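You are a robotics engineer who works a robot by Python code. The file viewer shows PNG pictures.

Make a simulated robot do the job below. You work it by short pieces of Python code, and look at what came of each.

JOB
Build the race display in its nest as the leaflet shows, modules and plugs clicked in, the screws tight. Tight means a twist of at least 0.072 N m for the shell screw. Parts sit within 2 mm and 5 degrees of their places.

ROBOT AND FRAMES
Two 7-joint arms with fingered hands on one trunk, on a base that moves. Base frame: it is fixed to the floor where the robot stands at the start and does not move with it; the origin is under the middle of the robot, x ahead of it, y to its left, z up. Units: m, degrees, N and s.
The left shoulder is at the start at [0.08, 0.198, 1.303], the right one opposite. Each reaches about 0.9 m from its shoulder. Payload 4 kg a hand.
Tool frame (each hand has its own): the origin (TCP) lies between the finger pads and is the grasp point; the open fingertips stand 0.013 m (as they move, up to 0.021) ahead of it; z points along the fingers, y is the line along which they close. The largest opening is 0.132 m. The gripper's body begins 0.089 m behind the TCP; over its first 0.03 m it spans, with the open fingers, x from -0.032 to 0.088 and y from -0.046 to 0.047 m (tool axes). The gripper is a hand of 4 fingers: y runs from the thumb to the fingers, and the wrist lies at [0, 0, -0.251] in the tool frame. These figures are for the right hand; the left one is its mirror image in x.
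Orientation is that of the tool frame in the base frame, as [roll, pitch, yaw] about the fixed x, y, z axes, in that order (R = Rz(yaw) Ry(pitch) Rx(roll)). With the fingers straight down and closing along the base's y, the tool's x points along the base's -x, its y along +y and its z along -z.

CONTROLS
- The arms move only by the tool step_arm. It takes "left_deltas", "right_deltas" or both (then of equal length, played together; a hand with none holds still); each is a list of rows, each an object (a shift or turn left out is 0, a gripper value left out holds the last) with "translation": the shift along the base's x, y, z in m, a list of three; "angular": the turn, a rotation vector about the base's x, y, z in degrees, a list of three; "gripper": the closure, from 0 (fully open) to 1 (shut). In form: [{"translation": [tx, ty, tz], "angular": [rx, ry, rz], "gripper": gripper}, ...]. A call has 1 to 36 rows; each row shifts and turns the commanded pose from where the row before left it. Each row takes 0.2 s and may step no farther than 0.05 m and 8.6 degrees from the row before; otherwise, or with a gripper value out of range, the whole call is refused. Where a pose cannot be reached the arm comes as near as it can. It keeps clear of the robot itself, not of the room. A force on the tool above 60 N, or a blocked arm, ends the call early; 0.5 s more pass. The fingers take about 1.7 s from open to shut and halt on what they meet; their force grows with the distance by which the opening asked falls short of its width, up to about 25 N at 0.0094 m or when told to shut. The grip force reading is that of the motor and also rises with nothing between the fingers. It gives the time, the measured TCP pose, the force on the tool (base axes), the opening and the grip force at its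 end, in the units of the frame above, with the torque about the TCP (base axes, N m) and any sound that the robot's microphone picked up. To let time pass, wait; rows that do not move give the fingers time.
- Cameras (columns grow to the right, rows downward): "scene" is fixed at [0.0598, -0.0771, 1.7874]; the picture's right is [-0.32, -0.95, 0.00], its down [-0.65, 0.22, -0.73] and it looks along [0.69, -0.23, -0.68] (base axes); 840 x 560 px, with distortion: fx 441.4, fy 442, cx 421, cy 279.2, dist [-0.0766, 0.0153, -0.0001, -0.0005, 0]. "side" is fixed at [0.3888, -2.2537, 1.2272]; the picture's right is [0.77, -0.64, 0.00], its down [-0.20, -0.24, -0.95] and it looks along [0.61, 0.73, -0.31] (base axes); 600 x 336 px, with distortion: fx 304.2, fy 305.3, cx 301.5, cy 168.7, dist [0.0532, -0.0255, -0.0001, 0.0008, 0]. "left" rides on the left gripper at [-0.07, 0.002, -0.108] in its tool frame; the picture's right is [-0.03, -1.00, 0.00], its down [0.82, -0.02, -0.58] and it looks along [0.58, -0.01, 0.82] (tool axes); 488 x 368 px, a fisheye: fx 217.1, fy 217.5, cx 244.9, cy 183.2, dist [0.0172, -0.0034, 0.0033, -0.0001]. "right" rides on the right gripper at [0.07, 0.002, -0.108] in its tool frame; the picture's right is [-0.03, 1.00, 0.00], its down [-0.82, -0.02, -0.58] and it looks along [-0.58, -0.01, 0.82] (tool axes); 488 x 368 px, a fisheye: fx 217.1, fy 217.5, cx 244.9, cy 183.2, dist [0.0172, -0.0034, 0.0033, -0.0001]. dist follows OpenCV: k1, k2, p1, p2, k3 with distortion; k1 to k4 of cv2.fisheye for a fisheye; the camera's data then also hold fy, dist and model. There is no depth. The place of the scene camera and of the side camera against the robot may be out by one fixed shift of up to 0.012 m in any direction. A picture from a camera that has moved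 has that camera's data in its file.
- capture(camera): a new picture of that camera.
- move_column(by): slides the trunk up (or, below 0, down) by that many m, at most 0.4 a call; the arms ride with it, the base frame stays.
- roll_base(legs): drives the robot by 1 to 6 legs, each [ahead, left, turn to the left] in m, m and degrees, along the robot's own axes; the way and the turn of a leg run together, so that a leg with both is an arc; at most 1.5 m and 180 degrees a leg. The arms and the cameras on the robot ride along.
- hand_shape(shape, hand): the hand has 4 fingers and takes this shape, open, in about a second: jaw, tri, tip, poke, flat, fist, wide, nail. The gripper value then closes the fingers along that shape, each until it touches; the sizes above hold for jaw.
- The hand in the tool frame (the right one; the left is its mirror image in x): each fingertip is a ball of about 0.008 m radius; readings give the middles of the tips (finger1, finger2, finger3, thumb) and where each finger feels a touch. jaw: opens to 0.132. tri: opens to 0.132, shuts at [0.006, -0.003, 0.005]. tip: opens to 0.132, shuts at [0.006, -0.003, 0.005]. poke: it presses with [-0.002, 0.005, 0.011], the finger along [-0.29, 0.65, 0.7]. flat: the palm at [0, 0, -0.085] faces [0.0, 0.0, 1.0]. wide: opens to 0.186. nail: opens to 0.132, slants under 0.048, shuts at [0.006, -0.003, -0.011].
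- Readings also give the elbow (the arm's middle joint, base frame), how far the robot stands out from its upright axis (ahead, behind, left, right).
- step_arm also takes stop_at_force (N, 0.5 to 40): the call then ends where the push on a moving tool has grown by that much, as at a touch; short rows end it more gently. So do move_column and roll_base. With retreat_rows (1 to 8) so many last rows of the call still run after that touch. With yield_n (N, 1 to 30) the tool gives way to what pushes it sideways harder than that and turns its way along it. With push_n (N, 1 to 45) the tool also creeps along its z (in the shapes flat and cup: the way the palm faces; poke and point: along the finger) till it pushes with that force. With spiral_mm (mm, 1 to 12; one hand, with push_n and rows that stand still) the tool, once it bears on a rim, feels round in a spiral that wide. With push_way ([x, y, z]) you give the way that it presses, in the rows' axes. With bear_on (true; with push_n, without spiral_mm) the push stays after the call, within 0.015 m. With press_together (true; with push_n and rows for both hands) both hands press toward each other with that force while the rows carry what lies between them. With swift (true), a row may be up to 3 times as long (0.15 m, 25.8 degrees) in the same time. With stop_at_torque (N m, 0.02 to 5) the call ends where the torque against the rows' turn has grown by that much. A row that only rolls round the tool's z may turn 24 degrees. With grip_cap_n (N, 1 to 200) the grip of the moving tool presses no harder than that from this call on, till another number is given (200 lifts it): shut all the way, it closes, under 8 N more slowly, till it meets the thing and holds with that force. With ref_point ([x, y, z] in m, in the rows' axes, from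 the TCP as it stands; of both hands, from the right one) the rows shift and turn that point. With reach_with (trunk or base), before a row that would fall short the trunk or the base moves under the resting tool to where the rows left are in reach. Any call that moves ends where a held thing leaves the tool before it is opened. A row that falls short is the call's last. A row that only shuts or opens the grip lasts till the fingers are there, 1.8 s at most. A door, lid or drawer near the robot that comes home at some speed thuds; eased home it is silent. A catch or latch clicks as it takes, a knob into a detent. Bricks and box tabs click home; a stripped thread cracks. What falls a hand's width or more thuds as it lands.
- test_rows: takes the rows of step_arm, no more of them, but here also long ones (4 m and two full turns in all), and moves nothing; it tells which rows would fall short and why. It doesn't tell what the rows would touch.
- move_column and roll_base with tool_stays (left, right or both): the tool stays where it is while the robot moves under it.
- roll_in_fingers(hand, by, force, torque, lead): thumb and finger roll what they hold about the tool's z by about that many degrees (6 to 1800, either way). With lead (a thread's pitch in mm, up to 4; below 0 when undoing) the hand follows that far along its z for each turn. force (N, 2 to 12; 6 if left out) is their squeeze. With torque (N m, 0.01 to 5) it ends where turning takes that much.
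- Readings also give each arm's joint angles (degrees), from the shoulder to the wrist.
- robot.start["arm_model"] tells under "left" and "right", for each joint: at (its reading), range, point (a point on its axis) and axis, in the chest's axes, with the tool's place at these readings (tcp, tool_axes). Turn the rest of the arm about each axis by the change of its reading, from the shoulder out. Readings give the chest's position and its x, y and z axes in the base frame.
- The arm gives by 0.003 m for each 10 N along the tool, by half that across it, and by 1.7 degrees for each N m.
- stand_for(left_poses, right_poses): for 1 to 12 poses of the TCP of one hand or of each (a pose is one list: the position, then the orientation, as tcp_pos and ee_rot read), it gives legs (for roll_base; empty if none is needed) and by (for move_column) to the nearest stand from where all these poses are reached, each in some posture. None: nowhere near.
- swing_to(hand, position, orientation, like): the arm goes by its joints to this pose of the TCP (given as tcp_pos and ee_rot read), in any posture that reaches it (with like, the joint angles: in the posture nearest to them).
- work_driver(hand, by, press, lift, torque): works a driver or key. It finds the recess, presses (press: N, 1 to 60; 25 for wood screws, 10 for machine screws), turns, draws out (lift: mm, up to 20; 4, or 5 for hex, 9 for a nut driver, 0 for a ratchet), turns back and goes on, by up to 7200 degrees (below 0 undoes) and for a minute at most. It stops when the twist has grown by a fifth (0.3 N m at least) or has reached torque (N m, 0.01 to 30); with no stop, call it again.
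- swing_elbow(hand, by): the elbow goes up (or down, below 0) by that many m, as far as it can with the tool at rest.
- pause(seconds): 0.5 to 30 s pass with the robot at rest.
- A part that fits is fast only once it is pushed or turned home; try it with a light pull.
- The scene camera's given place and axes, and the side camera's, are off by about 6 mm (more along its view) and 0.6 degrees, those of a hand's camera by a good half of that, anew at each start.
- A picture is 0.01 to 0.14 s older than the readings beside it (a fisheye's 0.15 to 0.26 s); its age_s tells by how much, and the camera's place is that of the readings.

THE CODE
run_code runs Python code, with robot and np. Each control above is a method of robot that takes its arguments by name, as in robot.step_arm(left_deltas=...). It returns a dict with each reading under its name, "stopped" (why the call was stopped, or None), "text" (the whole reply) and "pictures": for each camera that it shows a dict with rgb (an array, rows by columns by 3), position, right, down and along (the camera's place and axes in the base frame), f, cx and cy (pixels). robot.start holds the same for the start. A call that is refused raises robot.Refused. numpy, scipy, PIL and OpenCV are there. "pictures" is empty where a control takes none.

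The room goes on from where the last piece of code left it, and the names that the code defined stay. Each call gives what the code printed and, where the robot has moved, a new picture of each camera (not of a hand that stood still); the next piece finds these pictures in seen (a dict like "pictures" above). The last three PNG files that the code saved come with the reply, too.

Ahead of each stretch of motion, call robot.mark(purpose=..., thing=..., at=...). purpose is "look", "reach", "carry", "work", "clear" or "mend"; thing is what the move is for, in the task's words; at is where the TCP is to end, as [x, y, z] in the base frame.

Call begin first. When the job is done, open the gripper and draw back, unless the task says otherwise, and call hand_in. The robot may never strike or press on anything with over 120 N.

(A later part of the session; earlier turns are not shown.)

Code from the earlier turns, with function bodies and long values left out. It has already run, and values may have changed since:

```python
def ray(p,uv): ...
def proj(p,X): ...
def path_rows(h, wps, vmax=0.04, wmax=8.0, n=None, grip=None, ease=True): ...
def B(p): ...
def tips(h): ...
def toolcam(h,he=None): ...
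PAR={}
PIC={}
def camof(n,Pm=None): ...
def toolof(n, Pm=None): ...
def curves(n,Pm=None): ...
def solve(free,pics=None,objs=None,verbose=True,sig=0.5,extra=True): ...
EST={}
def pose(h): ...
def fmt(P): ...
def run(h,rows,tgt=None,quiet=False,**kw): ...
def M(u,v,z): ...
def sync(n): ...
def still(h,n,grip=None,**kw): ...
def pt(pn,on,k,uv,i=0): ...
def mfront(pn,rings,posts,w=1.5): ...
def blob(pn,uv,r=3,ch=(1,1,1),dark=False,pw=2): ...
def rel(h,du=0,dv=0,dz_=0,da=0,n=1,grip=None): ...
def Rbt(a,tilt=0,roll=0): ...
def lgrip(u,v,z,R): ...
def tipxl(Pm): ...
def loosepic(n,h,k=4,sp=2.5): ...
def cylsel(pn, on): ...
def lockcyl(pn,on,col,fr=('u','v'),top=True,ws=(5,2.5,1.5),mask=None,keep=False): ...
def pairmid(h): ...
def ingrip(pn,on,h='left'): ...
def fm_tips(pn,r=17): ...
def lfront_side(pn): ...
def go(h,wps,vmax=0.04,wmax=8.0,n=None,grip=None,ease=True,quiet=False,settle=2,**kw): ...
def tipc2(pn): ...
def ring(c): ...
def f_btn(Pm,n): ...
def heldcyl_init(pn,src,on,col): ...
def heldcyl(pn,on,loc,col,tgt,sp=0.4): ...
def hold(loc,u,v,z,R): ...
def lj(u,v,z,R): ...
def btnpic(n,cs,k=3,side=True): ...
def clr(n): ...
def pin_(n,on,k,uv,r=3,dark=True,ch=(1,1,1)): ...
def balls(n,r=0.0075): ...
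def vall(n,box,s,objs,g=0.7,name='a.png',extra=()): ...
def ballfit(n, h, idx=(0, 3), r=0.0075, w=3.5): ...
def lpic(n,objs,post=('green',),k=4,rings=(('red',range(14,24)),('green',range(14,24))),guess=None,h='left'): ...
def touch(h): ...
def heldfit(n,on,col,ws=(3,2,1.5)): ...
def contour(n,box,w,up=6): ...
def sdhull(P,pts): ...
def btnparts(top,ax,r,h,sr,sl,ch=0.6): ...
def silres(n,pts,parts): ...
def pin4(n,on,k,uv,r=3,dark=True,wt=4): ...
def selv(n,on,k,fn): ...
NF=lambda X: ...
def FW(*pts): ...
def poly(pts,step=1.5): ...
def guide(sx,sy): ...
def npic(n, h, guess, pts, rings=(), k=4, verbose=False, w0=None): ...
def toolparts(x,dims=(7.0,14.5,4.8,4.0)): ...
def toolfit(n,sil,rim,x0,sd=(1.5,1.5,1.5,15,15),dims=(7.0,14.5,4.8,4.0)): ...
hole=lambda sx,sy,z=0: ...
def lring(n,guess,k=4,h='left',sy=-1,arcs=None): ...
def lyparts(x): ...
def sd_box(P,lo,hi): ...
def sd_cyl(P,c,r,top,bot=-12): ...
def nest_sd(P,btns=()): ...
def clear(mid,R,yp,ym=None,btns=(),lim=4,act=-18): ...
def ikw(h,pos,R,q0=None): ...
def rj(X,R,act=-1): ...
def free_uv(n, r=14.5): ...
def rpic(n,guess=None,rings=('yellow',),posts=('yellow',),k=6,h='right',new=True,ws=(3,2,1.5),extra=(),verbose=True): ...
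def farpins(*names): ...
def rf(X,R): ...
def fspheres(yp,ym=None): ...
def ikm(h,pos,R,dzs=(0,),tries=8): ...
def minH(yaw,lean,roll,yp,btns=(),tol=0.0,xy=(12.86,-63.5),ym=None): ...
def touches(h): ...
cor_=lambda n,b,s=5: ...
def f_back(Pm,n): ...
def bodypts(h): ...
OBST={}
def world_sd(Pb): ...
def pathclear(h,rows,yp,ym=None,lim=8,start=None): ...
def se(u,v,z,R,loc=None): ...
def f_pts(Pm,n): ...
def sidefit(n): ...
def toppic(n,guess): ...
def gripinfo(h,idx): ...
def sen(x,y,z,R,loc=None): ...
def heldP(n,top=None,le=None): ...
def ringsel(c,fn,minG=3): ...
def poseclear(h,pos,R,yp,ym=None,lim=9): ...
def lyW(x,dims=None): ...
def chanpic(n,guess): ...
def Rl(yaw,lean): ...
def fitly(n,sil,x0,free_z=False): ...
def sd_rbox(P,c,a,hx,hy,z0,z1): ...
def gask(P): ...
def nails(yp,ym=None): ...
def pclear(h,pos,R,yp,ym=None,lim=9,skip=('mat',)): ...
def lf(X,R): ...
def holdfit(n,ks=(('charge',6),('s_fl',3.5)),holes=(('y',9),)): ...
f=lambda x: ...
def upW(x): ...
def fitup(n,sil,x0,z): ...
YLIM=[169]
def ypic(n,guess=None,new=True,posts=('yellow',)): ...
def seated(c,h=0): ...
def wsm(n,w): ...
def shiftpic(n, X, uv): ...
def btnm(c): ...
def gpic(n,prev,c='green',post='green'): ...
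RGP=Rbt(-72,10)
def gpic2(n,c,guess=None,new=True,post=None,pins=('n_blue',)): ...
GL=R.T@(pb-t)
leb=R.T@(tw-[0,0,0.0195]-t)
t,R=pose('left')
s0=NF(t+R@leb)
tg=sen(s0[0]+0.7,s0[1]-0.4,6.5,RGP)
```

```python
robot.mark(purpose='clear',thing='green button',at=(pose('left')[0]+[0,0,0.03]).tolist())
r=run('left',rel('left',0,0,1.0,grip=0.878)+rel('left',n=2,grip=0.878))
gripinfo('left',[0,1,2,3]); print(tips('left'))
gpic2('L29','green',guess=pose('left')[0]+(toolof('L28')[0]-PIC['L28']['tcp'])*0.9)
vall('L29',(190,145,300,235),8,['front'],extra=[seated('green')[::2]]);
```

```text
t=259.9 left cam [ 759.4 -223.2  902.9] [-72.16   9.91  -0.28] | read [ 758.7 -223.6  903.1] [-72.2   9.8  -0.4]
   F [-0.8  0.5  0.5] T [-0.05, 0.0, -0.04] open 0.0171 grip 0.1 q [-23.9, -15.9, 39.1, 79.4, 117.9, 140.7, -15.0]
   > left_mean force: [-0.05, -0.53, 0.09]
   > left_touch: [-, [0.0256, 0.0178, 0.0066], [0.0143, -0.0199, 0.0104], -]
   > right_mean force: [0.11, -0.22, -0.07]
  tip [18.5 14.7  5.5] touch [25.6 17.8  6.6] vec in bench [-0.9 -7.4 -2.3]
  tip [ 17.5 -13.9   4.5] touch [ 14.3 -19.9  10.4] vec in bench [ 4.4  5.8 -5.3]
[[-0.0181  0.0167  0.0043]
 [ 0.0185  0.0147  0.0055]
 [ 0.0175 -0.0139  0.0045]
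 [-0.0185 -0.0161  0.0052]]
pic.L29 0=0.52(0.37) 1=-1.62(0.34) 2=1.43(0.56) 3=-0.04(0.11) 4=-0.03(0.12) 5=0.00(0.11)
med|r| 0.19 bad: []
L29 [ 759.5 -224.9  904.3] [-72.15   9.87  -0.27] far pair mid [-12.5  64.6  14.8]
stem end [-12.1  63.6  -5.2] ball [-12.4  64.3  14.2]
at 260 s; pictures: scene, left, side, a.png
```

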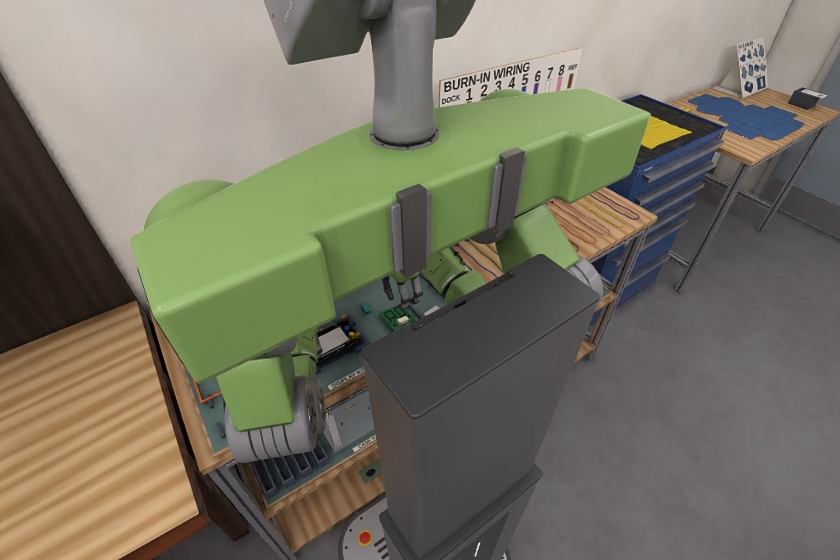

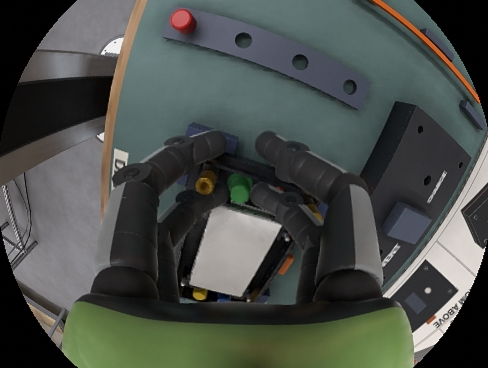

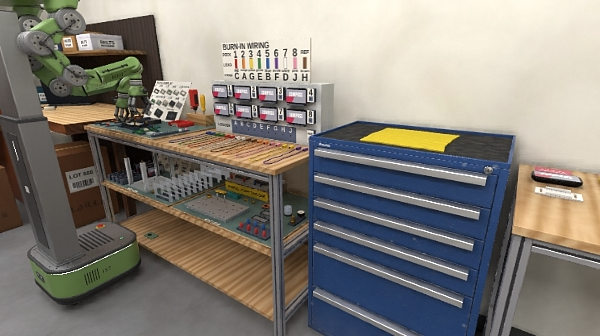

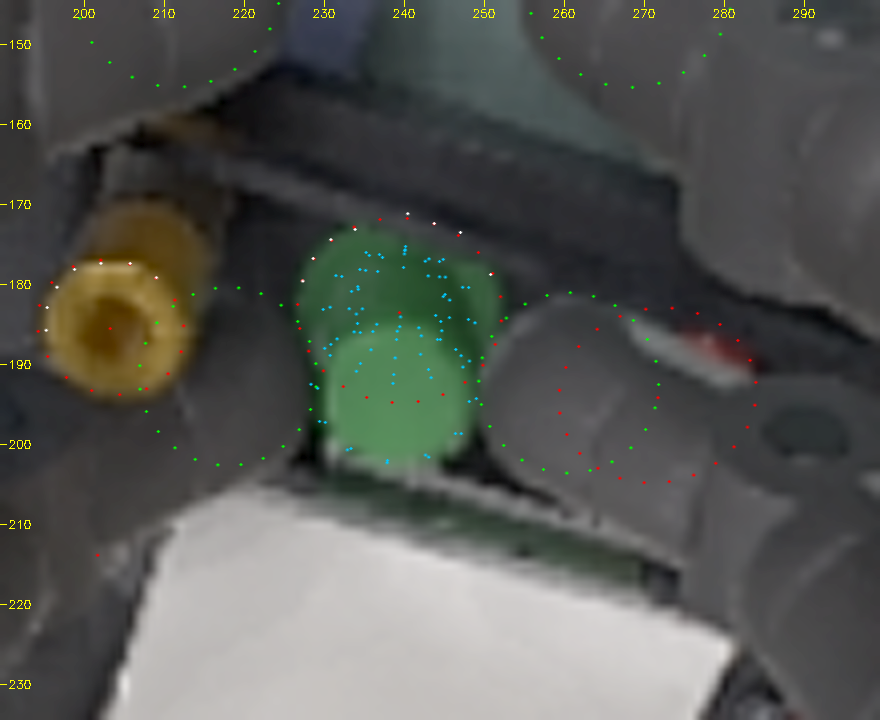

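```python
r=run('left',rel('left',0,0,2.5)+rel('left',0,0,5)+rel('left',0.3,-0.5,10)+rel('left',0,0,12)+rel('left',n=1),quiet=True)
n='L30'; clr(n); loosepic(n,'left',4,2.0)
RR=Rbt(-115,10)
off=toolof('L29')[0]-PIC['L29']['tcp']
wps=[lf(M(750,-205,932),Rbt(-85,10)),lf(M(697,-150,915),RR),lf(M(693.7,-146.6,902),RR)]
EST['left']=(pose('left')[0]+off,pose('left')[1])
OBST['green']=lambda P:sd_cyl(P,ring('green')[:2],7,897,880)
rows=path_rows('left',wps,vmax=0.022,wmax=8,grip=0.845); print(len(rows),pathclear('left',rows,19,19,lim=14))
robot.mark(purpose='reach',thing='red button',at=lf(M(693.7,-146.6,891.5),RR)[0].tolist())
r=go('left',wps,vmax=0.022,wmax=8,grip=0.845,grip_cap_n=200)
n='L31'; clr(n); loosepic(n,'left',4,2.0)
for i in range(3): PAR[f'pic.{n}.{i}']=off[i]*1000; PAR[f'pic.L30.{i}']=off[i]*1000
vall(n,(120,120,380,310),4,['front','ws','hold','bred']);
vall('L30',(190,125,300,215),8,['front'],extra=[seated('green')[::2]],name='b.png');
```

```text
8 {'post': (4.0, 0, 0), 'red': (7.1, 7, 0)}
t=263.4 left cam [ 701.7 -127.   908.7] [-115.09    9.7     0.  ] | read [ 701.4 -127.6  909.9] [-115.1    9.8    0. ] | aim [ 700.9 -131.   910.6] [-115.   10.   -0.]
   F [ 0.5 -0.  -0.8] T [0.03, -0.01, 0.02] open 0.0208 grip 0.0 q [-11.0, -40.8, 45.0, 98.9, 126.5, 125.2, -60.1]
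   > left_mean force: [-0.11, -0.31, 0.2]
   > right_mean force: [-0.05, 0.01, 0.2]
at 263 s; pictures: scene, left, side, a.png, b.png
```

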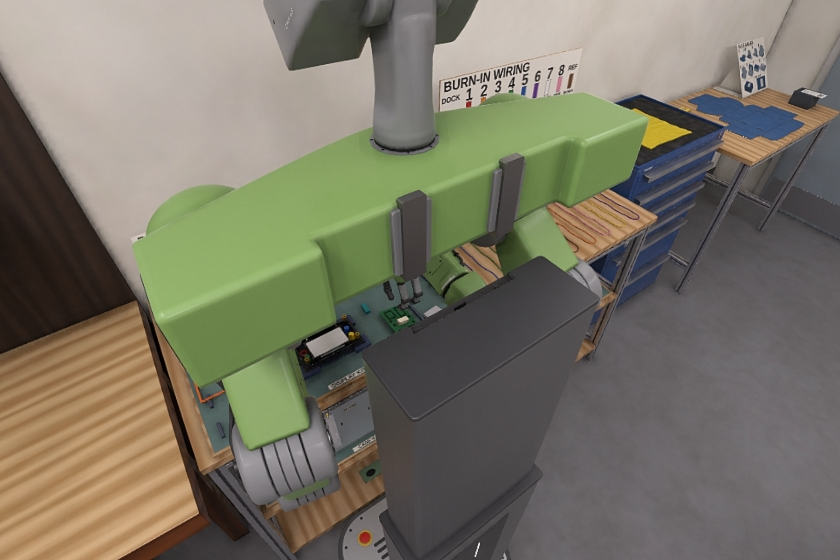

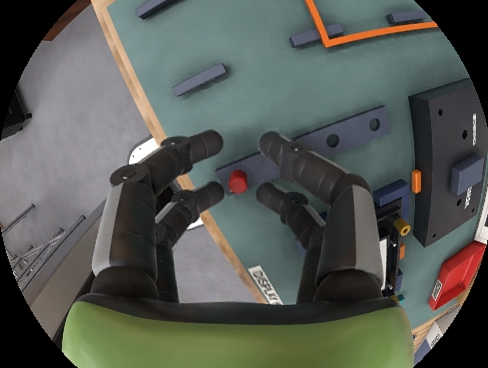

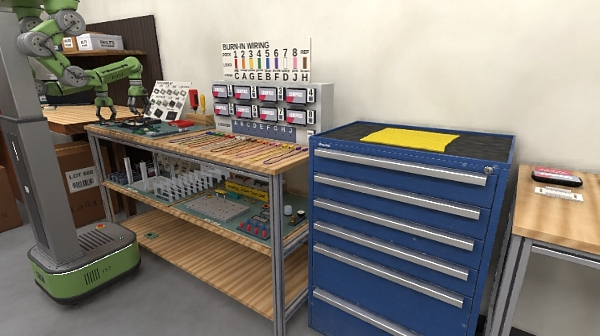

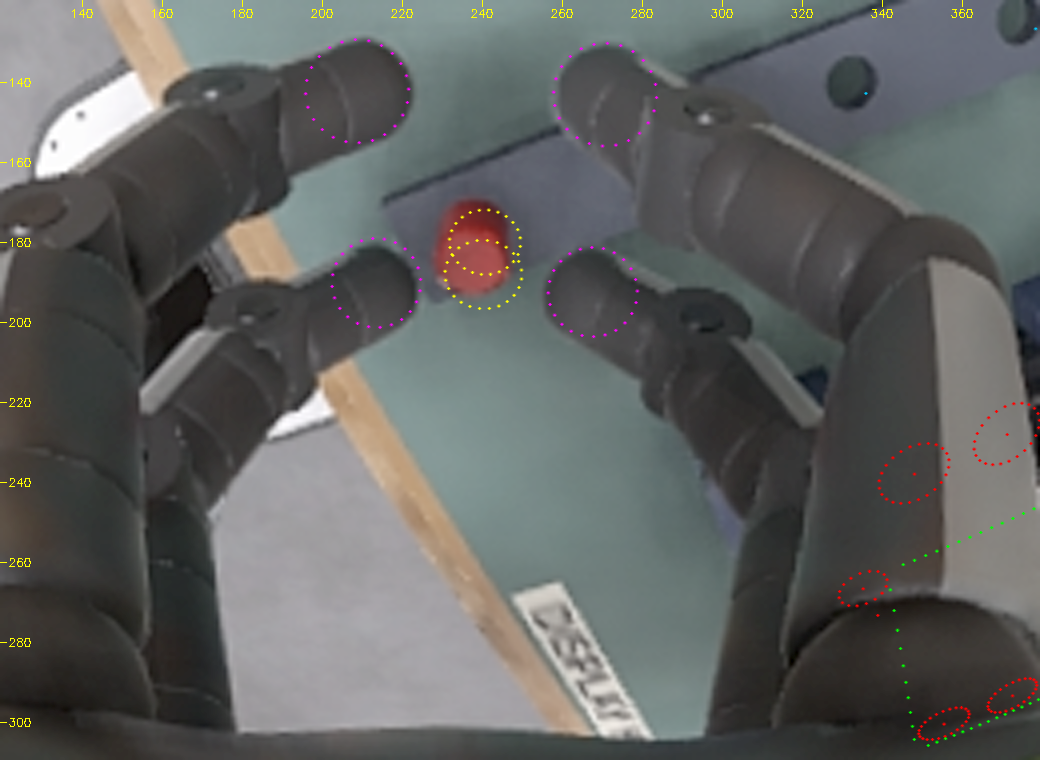

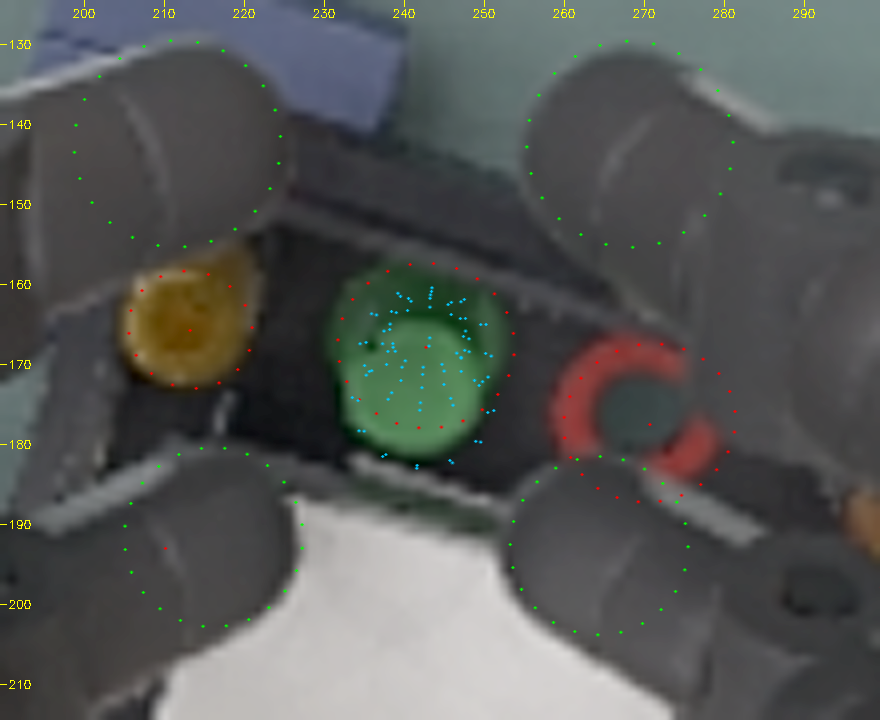

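```python
n='L31'; shiftpic(n,M(693.7,-146.6,891.5),(238.0,184.5))
def rdpic(n,btn=True):
    for it in range(3):
        q=camof(n); H=curves('hold')
        for k in H: pt(n,'hold',k,blob(n,proj(q,H[k])[0],9,dark=True,pw=0.5))
        if btn: btnm('red')(n,2)
        mfront(n,[],['red'],2)
        solve(['pic.'+n],[n],None,it==2,extra=False)
    sync(n); t,R=toolof(n); print(fmt((t,R)),'GL',np.round(B(t+R@GL)*1000,1))
rdpic(n)
vall(n,(200,100,430,260),5,['front','hold','bred'],name='b.png');
t,R=toolof(n); g0=B(t+R@GL)*1000
tg=lf(M(693.9,-146.2,891.6),RR); print(np.round(B(tg[0]-t)*1000,1))
```

```text
pic.L31 0=2.44(0.43) 1=-2.72(0.42) 2=5.16(0.50) 3=-0.06(0.12) 4=-0.08(0.11) 5=-0.05(0.10)
med|r| 0.45 bad: [(('L31', 'hold', 'b'), -0.7), (('L31', 'bred', 'b'), 1.4)]
[ 703.4 -130.4  913.9] [-115.13    9.65    0.09] GL [ 696.1 -146.   905.4]
[ -2.3  -0.2 -13.7]
at 263 s; pictures: b.png
```

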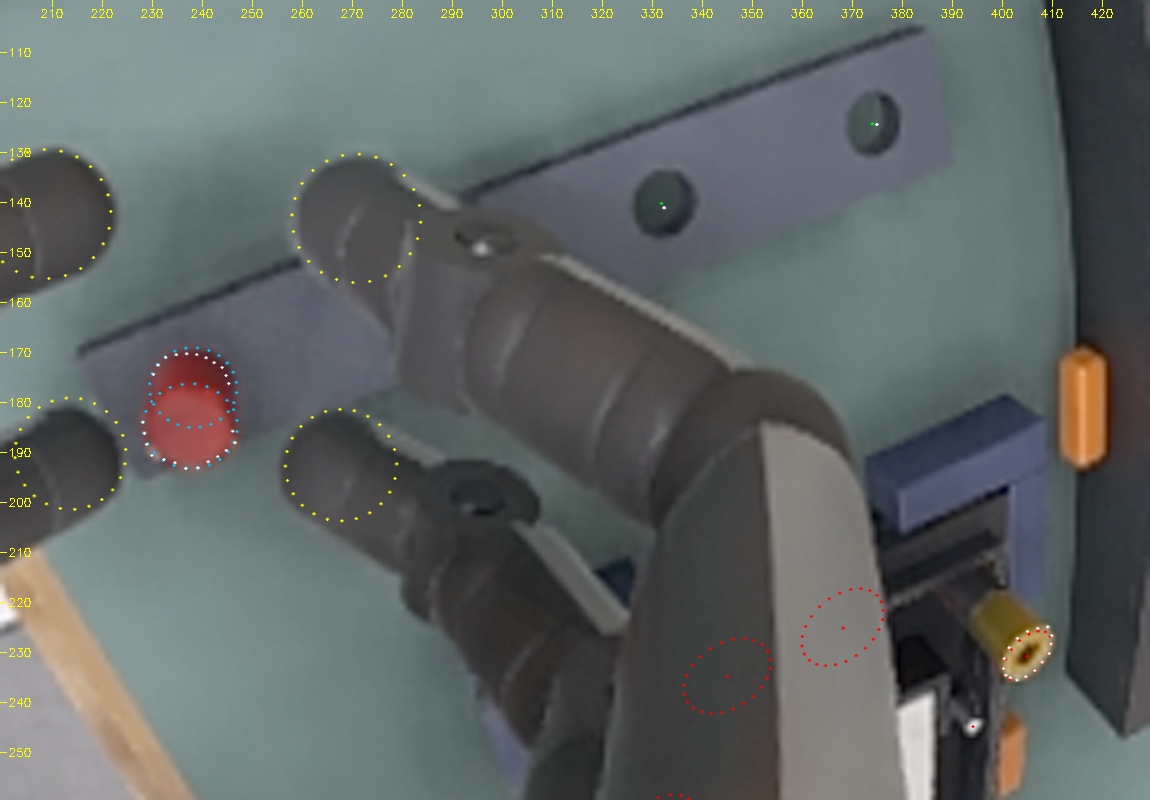

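```python
r=run('left',rel('left',-1.2,0.5,-4)+rel('left',-0.6,0.3,-5)+rel('left',0,0,-3.8)+rel('left',n=2),stop_at_force=3)
n='L32'; clr(n); loosepic(n,'left',4,2.0); o31=(toolof('L31')[0]-PIC['L31']['tcp'])*1000
for i in range(3): PAR[f'pic.{n}.{i}']=o31[i]
rdpic(n)
vall(n,(200,160,280,220),10,['bred']);
```

```text
t=264.6 left cam [ 701.1 -127.7  898.1] [-115.05    9.74    0.05] | read [ 701.1 -126.4  897.7] [-115.     9.8    0. ]
   F [0.3 1.  1. ] T [0.02, 0.02, 0.0] open 0.0208 grip 0.1 q [-11.1, -40.1, 42.9, 98.5, 128.2, 122.4, -58.1]
   > left_mean force: [0.07, -0.28, 0.16]
   > right_mean force: [-0.39, 0.23, -0.18]
pic.L32 0=1.06(0.39) 1=-1.46(0.38) 2=2.76(0.49) 3=-0.03(0.12) 4=-0.06(0.11) 5=-0.05(0.10)
med|r| 0.29 bad: [(('L32', 'hold', 'b'), -0.8)]
[ 701.7 -129.5  900.9] [-115.1     9.72    0.12] GL [ 694.5 -145.1  892.4]
at 265 s; pictures: scene, left, side, a.png
```

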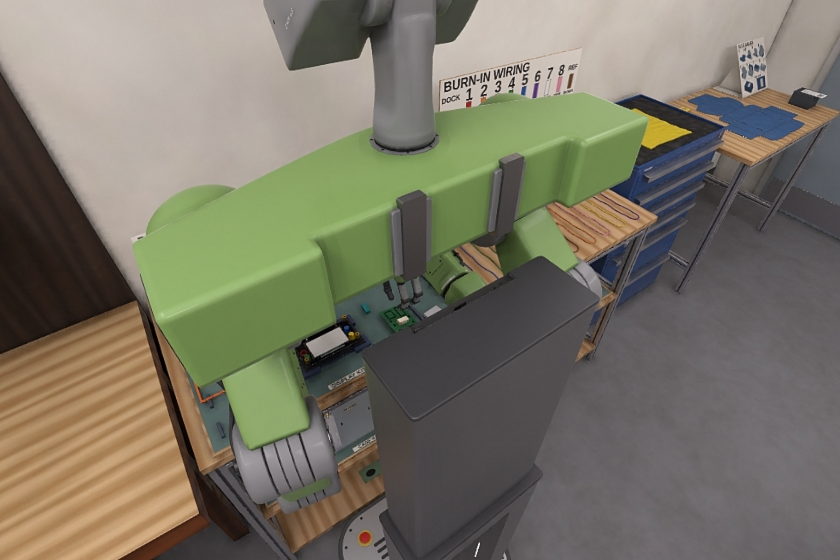

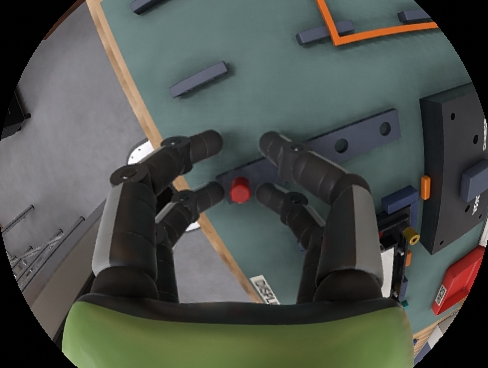

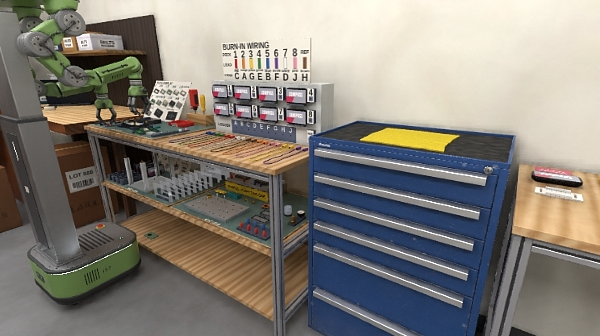

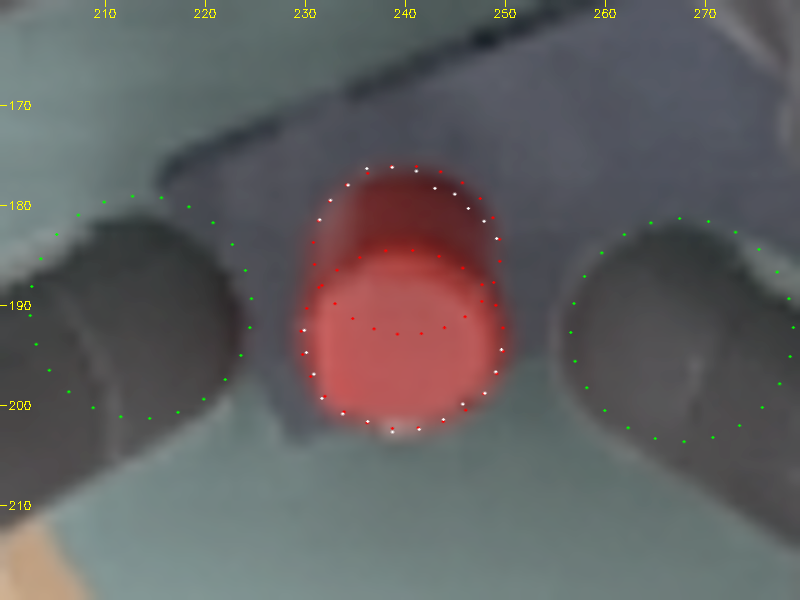

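```python
r=run('left',rel('left',-0.4,-0.9,-0.8)+rel('left',n=1)+rel('left',n=3,grip=1.0),grip_cap_n=3.0)
gripinfo('left',[0,1,2,3]); print(tips('left'))
n='L33'; clr(n); loosepic(n,'left',4,1.5); o31=(toolof('L32')[0]-PIC['L32']['tcp'])*1000
for i in range(3): PAR[f'pic.{n}.{i}']=o31[i]
rdpic(n,btn=False)
vall(n,(200,160,280,220),10,['bred']);
```

```text
t=266.8 left cam [ 699.6 -128.5  896.4] [-114.89    9.74    0.14] | read [ 700.6 -127.9  897.3] [-115.     9.8    0. ]
   F [0.5 0.1 0.3] T [-0.01, 0.02, 0.01] open 0.0004 grip 2.9 q [-11.3, -40.1, 42.6, 98.6, 128.4, 122.1, -57.6]
   > left_mean force: [0.02, 0.06, 0.08]
   > left_touch: [-, [0.0176, 0.0064, 0.0063], [0.0192, -0.0067, 0.0047], -]
   > right_mean force: [0.14, 0.08, -0.09]
  tip [18.2 13.8  5. ] touch [17.6  6.4  6.3] vec in bench [ 7.1 -2.4 -1.2]
  tip [ 17.8 -12.9   6.6] touch [19.2 -6.7  4.7] vec in bench [-6.3  1.1  1.6]
[[-0.0186  0.0047  0.0047]
 [ 0.0182  0.0138  0.005 ]
 [ 0.0178 -0.0129  0.0066]
 [-0.019  -0.0064  0.0045]]
pic.L33 0=0.58(0.65) 1=-1.31(0.65) 2=3.32(0.67) 3=-0.06(0.12) 4=-0.05(0.12) 5=-0.02(0.11)
med|r| 0.13 bad: []
[ 699.8 -130.   899.8] [-114.9     9.69    0.2 ] GL [ 692.6 -145.6  891.3]
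at 267 s; pictures: scene, left, side, a.png
```

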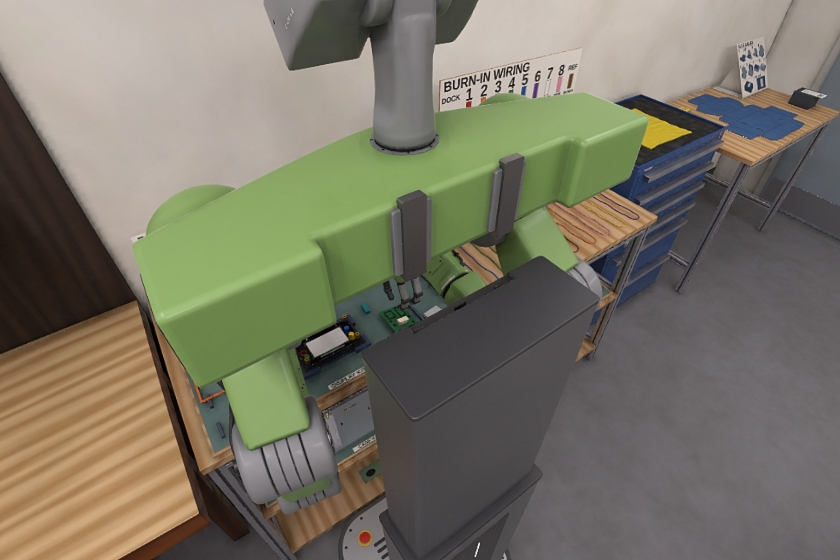

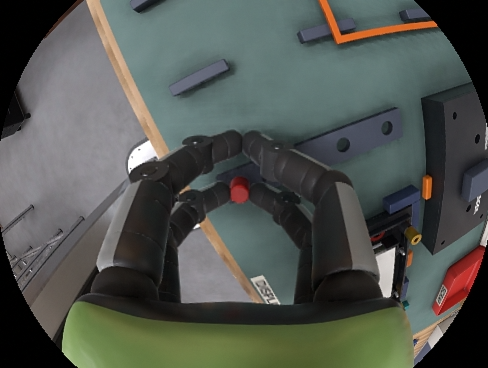

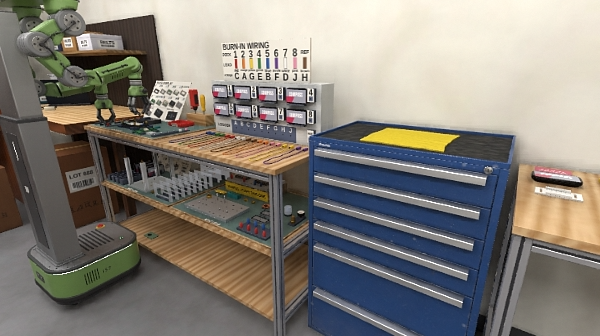

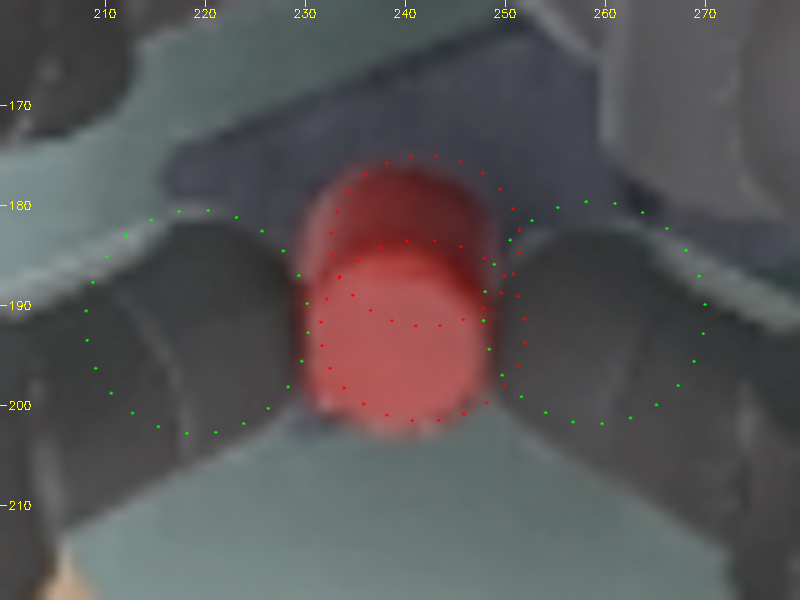

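```python
qt=toolcam('left'); dd=np.linalg.norm(np.array([0.019,-0.0002,0.0053])-qt['position'])
topl=qt['position']+ray(qt,(239.2,193.4))[0]*dd; t,R=toolof('L33'); leb=topl+R.T@np.array([0,0,-0.0195]); print(np.round(topl*1000,1),np.round(leb*1000,1))
s0=B(t+R@leb)*1000
wps=[se(s0[0],s0[1],s0[2]+12,RR),se(s0[0]+8,s0[1]-8,902,RR),se(775,-228,914,RR),sen(12.4,63.5,30,RR),sen(12.4,63.5,19,RR)]
rows=rel('left',0,0,3)+rel('left',0,0,5); 
t0=pose('left'); EST['left']=(t0[0]+[0,0,0.008],t0[1]); rows+=path_rows('left',wps,vmax=0.02,wmax=8); EST['left']=t0
OBST.pop('red',None)
print(len(rows),pathclear('left',rows,12.7,12.7,lim=14))
robot.mark(purpose='carry',thing='red button',at=sen(12.86,63.5,-2,RR)[0].tolist())
r=run('left',rows+rel('left',n=2),wps[-1])
gripinfo('left',[0,1,2,3])
n='L34'; clr(n); loosepic(n,'left',4,2.0)
for i,x in enumerate((0.6,-1.5,2.0)): PAR[f'pic.{n}.{i}']=x
vall(n,(140,110,350,310),5,['front','ws'],extra=[heldP(n)]);
```

```text
[19.3  0.4  5.1] [22.5  0.4 24.3]
12 {'mat': (13.8, 0, 0), 'holder': (8.3, 0, 0), 'post': (4.4, 11, 0)}
t=269.6 left cam [ 796.9 -225.8  925.4] [-115.06   10.24   -0.33] | read [ 796.7 -224.6  925.8] [-115.1   10.2   -0.4] | aim [ 797.5 -226.2  928.4] [-115.   10.   -0.]
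   F [ 0.1  0.4 -0.9] T [-0.01, -0.02, -0.01] open 0.0001 grip 2.5 q [-23.8, -17.2, 45.8, 77.2, 119.8, 133.9, -53.9]
   > left_mean force: [-0.02, -0.15, -0.23]
   > left_touch: [-, [0.0178, 0.0068, 0.0064], [0.0189, -0.0068, 0.005], -]
   > right_mean force: [-0.2, -0.03, -0.37]
  tip [18.2 13.8  5. ] touch [17.8  6.8  6.4] vec in bench [ 6.6 -2.4 -1.3]
  tip [ 17.8 -12.9   6.6] touch [18.9 -6.8  5. ] vec in bench [-6.1  1.3  1.4]
at 270 s; pictures: scene, left, side, a.png
```

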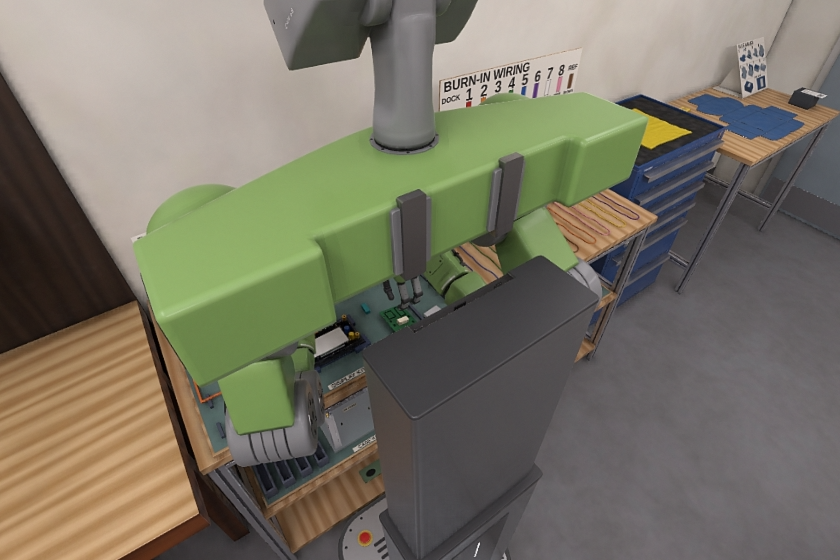

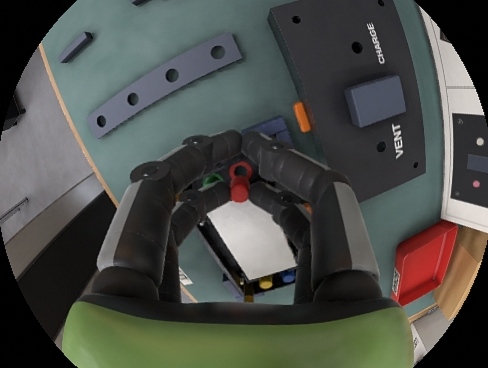

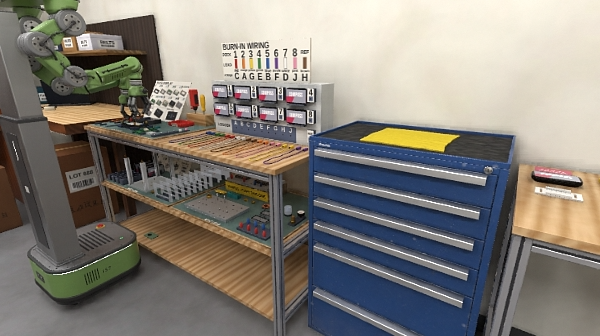

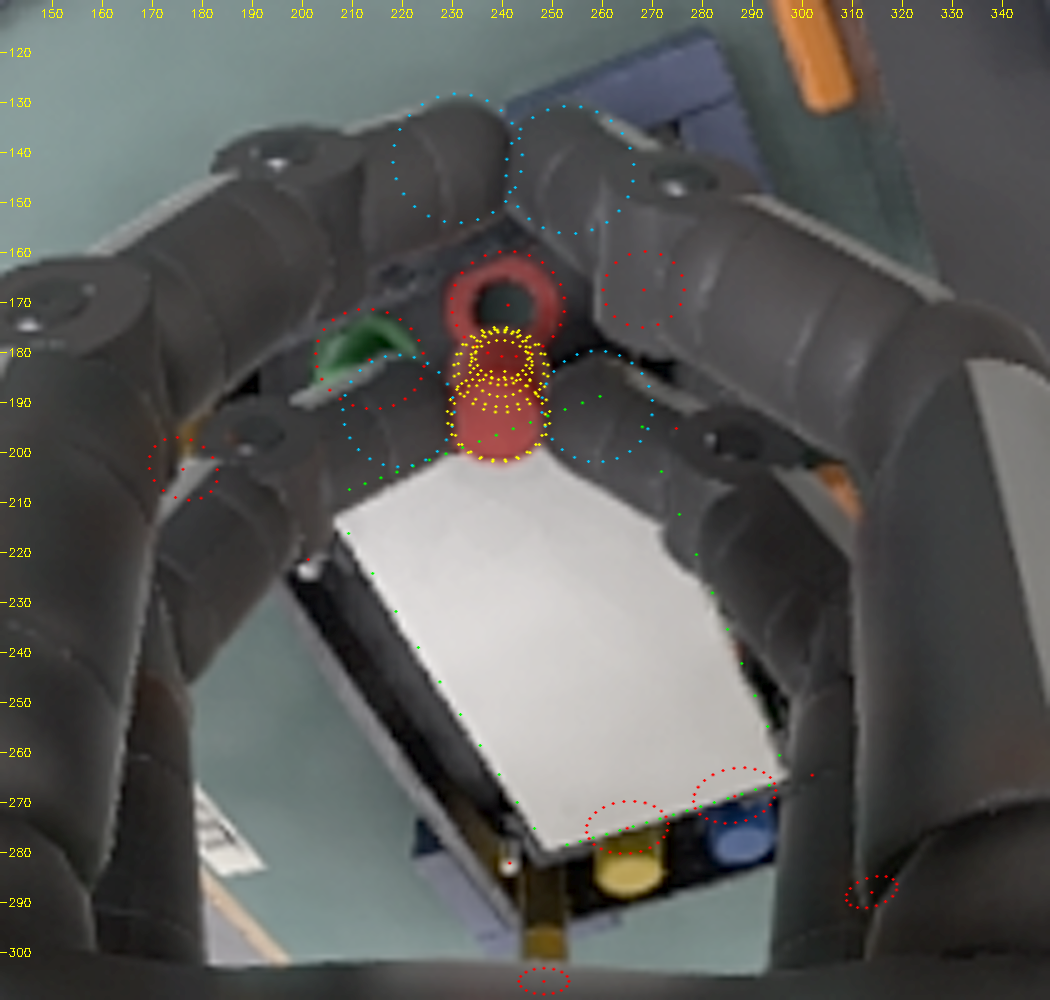

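```python
def rpic2(n,guess=None,new=True,posts=()):
    rpic(n,guess=guess,h='left',rings=(),posts=posts,new=new,extra=[wsm,farpins('n_green','n_yellow'),ringsel('red',lambda x,y:y<YLIM[0])],ws=(3,2,1.5))
    t,R=toolof(n); print('stem end',NF(t+R@leb),'ball',NF(t+R@GL))
YLIM[0]=175; rpic2('L34',new=False)
t,R=pose('left'); s0=NF(t+R@leb)
tg=sen(s0[0]+0.6*(12.86-s0[0]),s0[1]+0.6*(63.5-s0[1]),5.5,RR)
r=go('left',[tg],vmax=0.005,wmax=3,stop_at_force=2.5)
gripinfo('left',[0,1,2,3])
YLIM[0]=180
rpic2('L35',guess=pose('left')[0]+(toolof('L34')[0]-PIC['L34']['tcp'])*0.8)
vall('L35',(190,145,300,235),8,['front','ws'],extra=[heldP('L35')]);
```

```text
pic.L34 0=1.34(0.44) 1=-0.43(0.57) 2=2.12(0.65) 3=-0.05(0.12) 4=-0.04(0.12) 5=-0.06(0.11)
med|r| 0.21 bad: [(('L34', 'front', 'n_green'), -0.8)]
L34 [ 798.1 -226.7  927.5] [-115.11   10.2    -0.28] far pair mid [13.8 64.  37.9]
stem end [12.8 63.2 18.1] ball [13.6 63.7 37.3]
t=271.0 left cam [ 795.9 -225.   912.7] [-115.     10.2     0.01] | read [ 796.9 -225.   913.1] [-115.1   10.2    0.1] | aim [ 798.  -226.3  914.9] [-115.   10.    0.]
   F [ 0.3 -0.1 -0.5] T [-0.03, 0.0, 0.01] open 0.0001 grip 3.2 q [-23.8, -16.6, 43.2, 77.7, 122.2, 130.4, -51.2]
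   > left_mean force: [0.14, 0.26, -0.43]
   > left_touch: [-, [0.0186, 0.0075, 0.0059], [0.0186, -0.0077, 0.0054], -]
   > right_mean force: [-0.11, 0.08, 0.2]
  tip [18.2 13.8  5. ] touch [18.6  7.5  5.9] vec in bench [ 5.6 -2.9 -1. ]
  tip [ 17.8 -12.9   6.6] touch [18.6 -7.7  5.4] vec in bench [-5.1  1.3  1. ]
pic.L35 0=2.32(0.40) 1=-1.00(0.42) 2=2.28(0.58) 3=-0.09(0.11) 4=-0.06(0.12) 5=-0.02(0.11)
med|r| 0.2 bad: []
L35 [ 797.9 -226.8  915.1] [-115.01   10.12    0.09] far pair mid [13.7 63.8 25.4]
stem end [12.9 63.   5.6] ball [13.6 63.5 24.9]
at 271 s; pictures: scene, left, side, a.png
```

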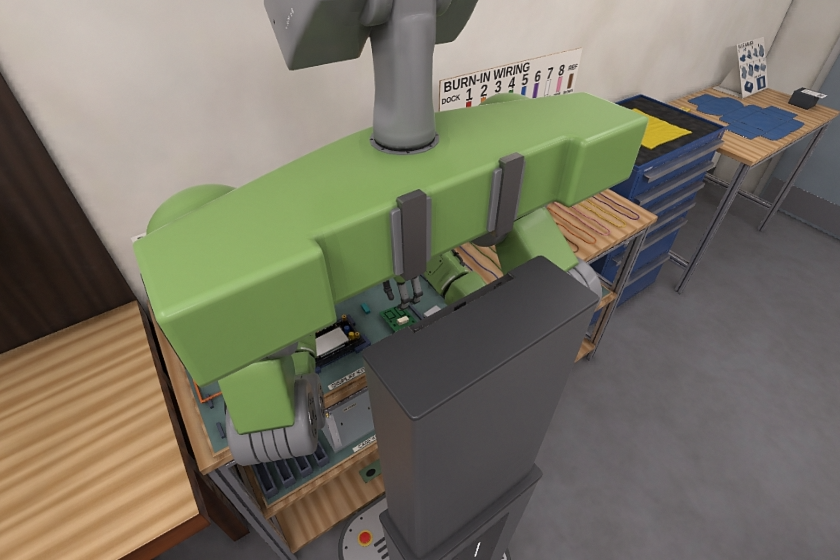

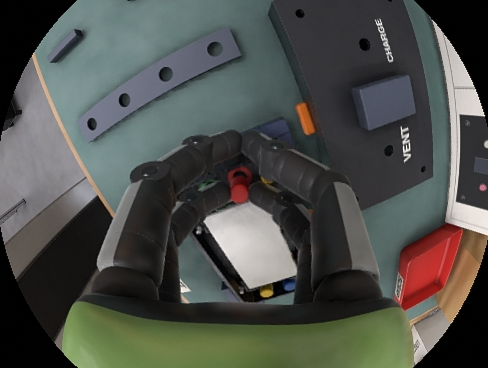

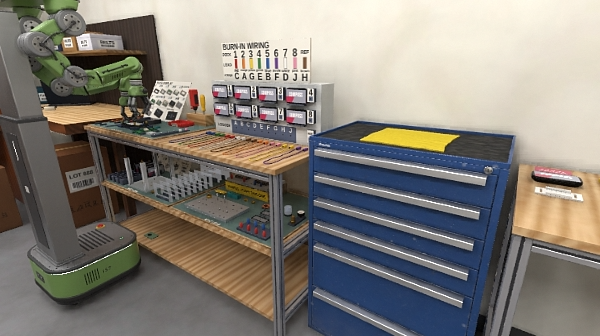

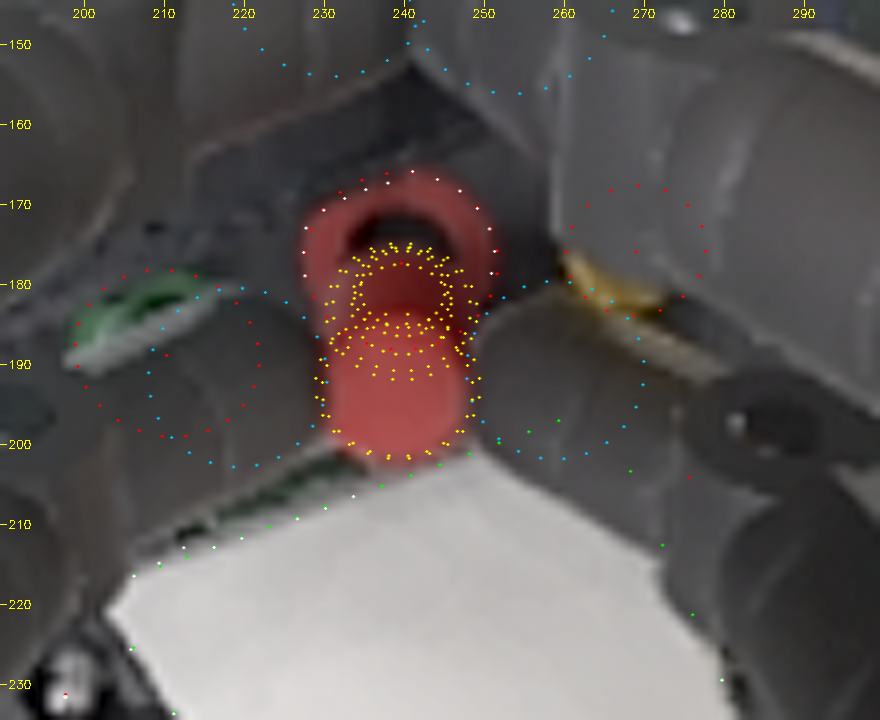

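```python
r=run('left',rel('left',0,0.5,-2.5,n=1)+rel('left',0,0,-2,n=1)+rel('left',0,0,-4.5,n=5)+rel('left',n=2),stop_at_force=2.2)
gripinfo('left',[0,1,2,3])
YLIM[0]=184
rpic2('L36',guess=pose('left')[0]+(toolof('L35')[0]-PIC['L35']['tcp'])*0.9)
vall('L36',(190,145,300,235),8,['front','ws'],extra=[heldP('L36')]);
```

```text
t=273.1 left cam [ 797.7 -225.6  905.2] [-114.95   10.14    0.18] | read [ 798.3 -225.   905.5] [-115.1   10.1   -0. ]
   F [-0.  -1.1 -0.1] T [-0.03, 0.0, 0.01] open 0.0001 grip 3.2 q [-23.6, -16.2, 41.9, 77.6, 123.4, 128.8, -50.1]
   > left_touch: [-, [0.0174, 0.0087, 0.0069], [0.0191, -0.0073, 0.006], -]
   > stopped in row 8 (left hand): the force on the tool changed by as much as was asked; the commanded pose now lies on the row's line, as far along as the tool got
  tip [18.2 13.8  5. ] touch [17.4  8.7  6.9] vec in bench [ 5.1 -1.1 -1.7]
  tip [ 17.8 -12.9   6.6] touch [19.1 -7.3  6. ] vec in bench [-5.7  1.1  0.3]
pic.L36 0=0.03(0.40) 1=-0.17(0.39) 2=2.69(0.58) 3=-0.09(0.11) 4=-0.03(0.12) 5=-0.04(0.11)
med|r| 0.19 bad: []
L36 [ 797.6 -225.9  907.9] [-114.99   10.06    0.22] far pair mid [13.4 64.7 18.3]
stem end [12.6 63.8 -1.5] ball [13.3 64.4 17.8]
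at 273 s; pictures: scene, left, side, a.png
```

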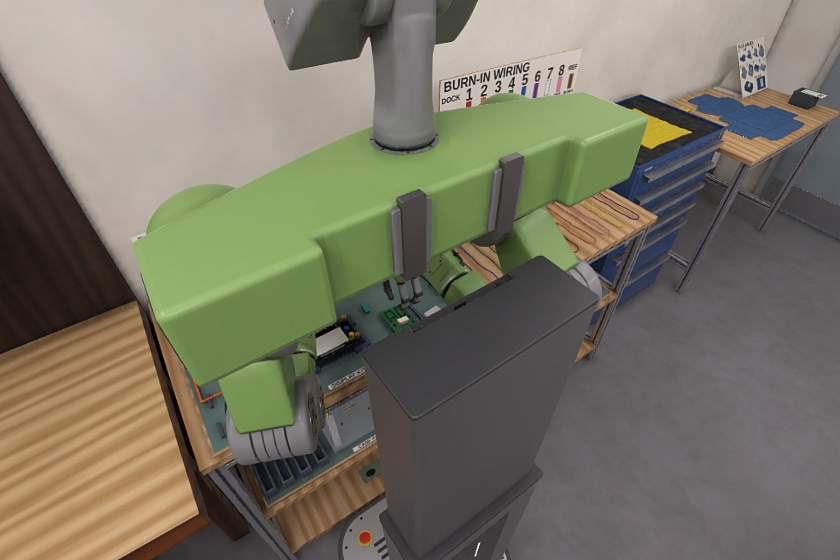

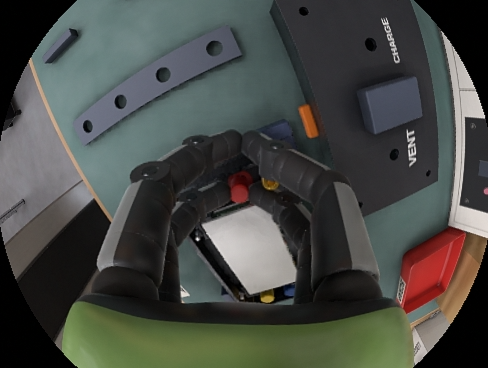

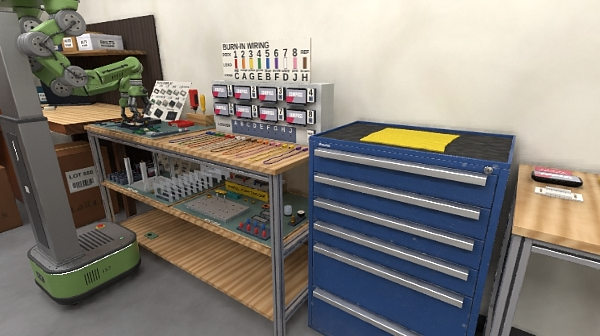

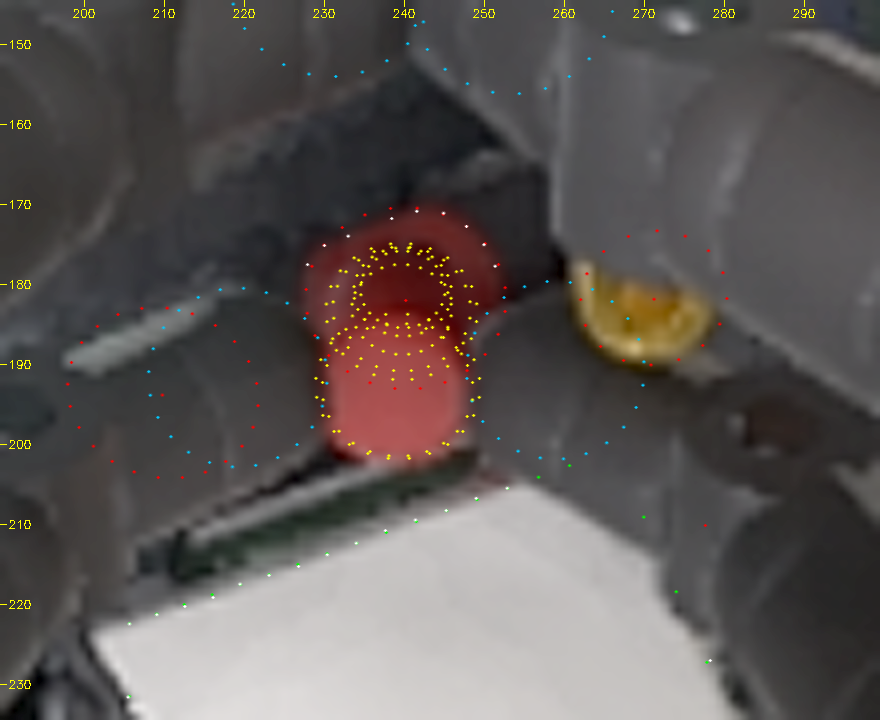

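```python
robot.mark(purpose='clear',thing='red button',at=(pose('left')[0]+[0,0,0.03]).tolist())
r=still('left',3,grip=0.878)
gripinfo('left',[0,1,2,3]); print(tips('left'))
rpic2('L37',guess=pose('left')[0]+(toolof('L36')[0]-PIC['L36']['tcp'])*0.9)
vall('L37',(190,145,300,235),8,['front'],extra=[seated('red')[::2]]);
```

```text
t=274.8 left cam [ 796.4 -224.   905.7] [-114.77   10.21    0.13] | read [ 798.  -225.1  905.7] [-115.    10.1    0.1]
   F [-0.   1.4  1.3] T [-0.02, -0.01, 0.06] open 0.0175 grip 0.1 q [-23.7, -16.3, 41.9, 77.7, 123.4, 128.8, -50.0]
   > left_mean force: [0.08, 0.27, 0.94]
   > left_touch: [-, [0.0148, 0.0147, 0.0139], [0.0226, -0.02, 0.0107], -]
   > right_mean force: [0.0, -0.06, 0.01]
  tip [18.5 14.6  3.7] touch [14.8 14.7 13.9] vec in bench [ 2.2  5.  -9.4]
  tip [ 19.2 -14.7   4.5] touch [ 22.6 -20.   10.7] vec in bench [ 3.9 -4.3 -6.7]
[[-0.0178  0.016   0.0047]
 [ 0.0185  0.0146  0.0037]
 [ 0.0192 -0.0147  0.0045]
 [-0.018  -0.0157  0.005 ]]
pic.L37 0=1.35(0.39) 1=-1.21(0.39) 2=2.65(0.57) 3=-0.09(0.11) 4=-0.05(0.12) 5=-0.04(0.11)
med|r| 0.21 bad: [(('L37', 'front', 'n_green'), -0.6)]
L37 [ 797.3 -225.7  908.4] [-114.8    10.13    0.2 ] far pair mid [13.1 64.8 18.8]
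stem end [12.4 64.  -1. ] ball [13.  64.6 18.2]
at 275 s; pictures: scene, left, side, a.png
```

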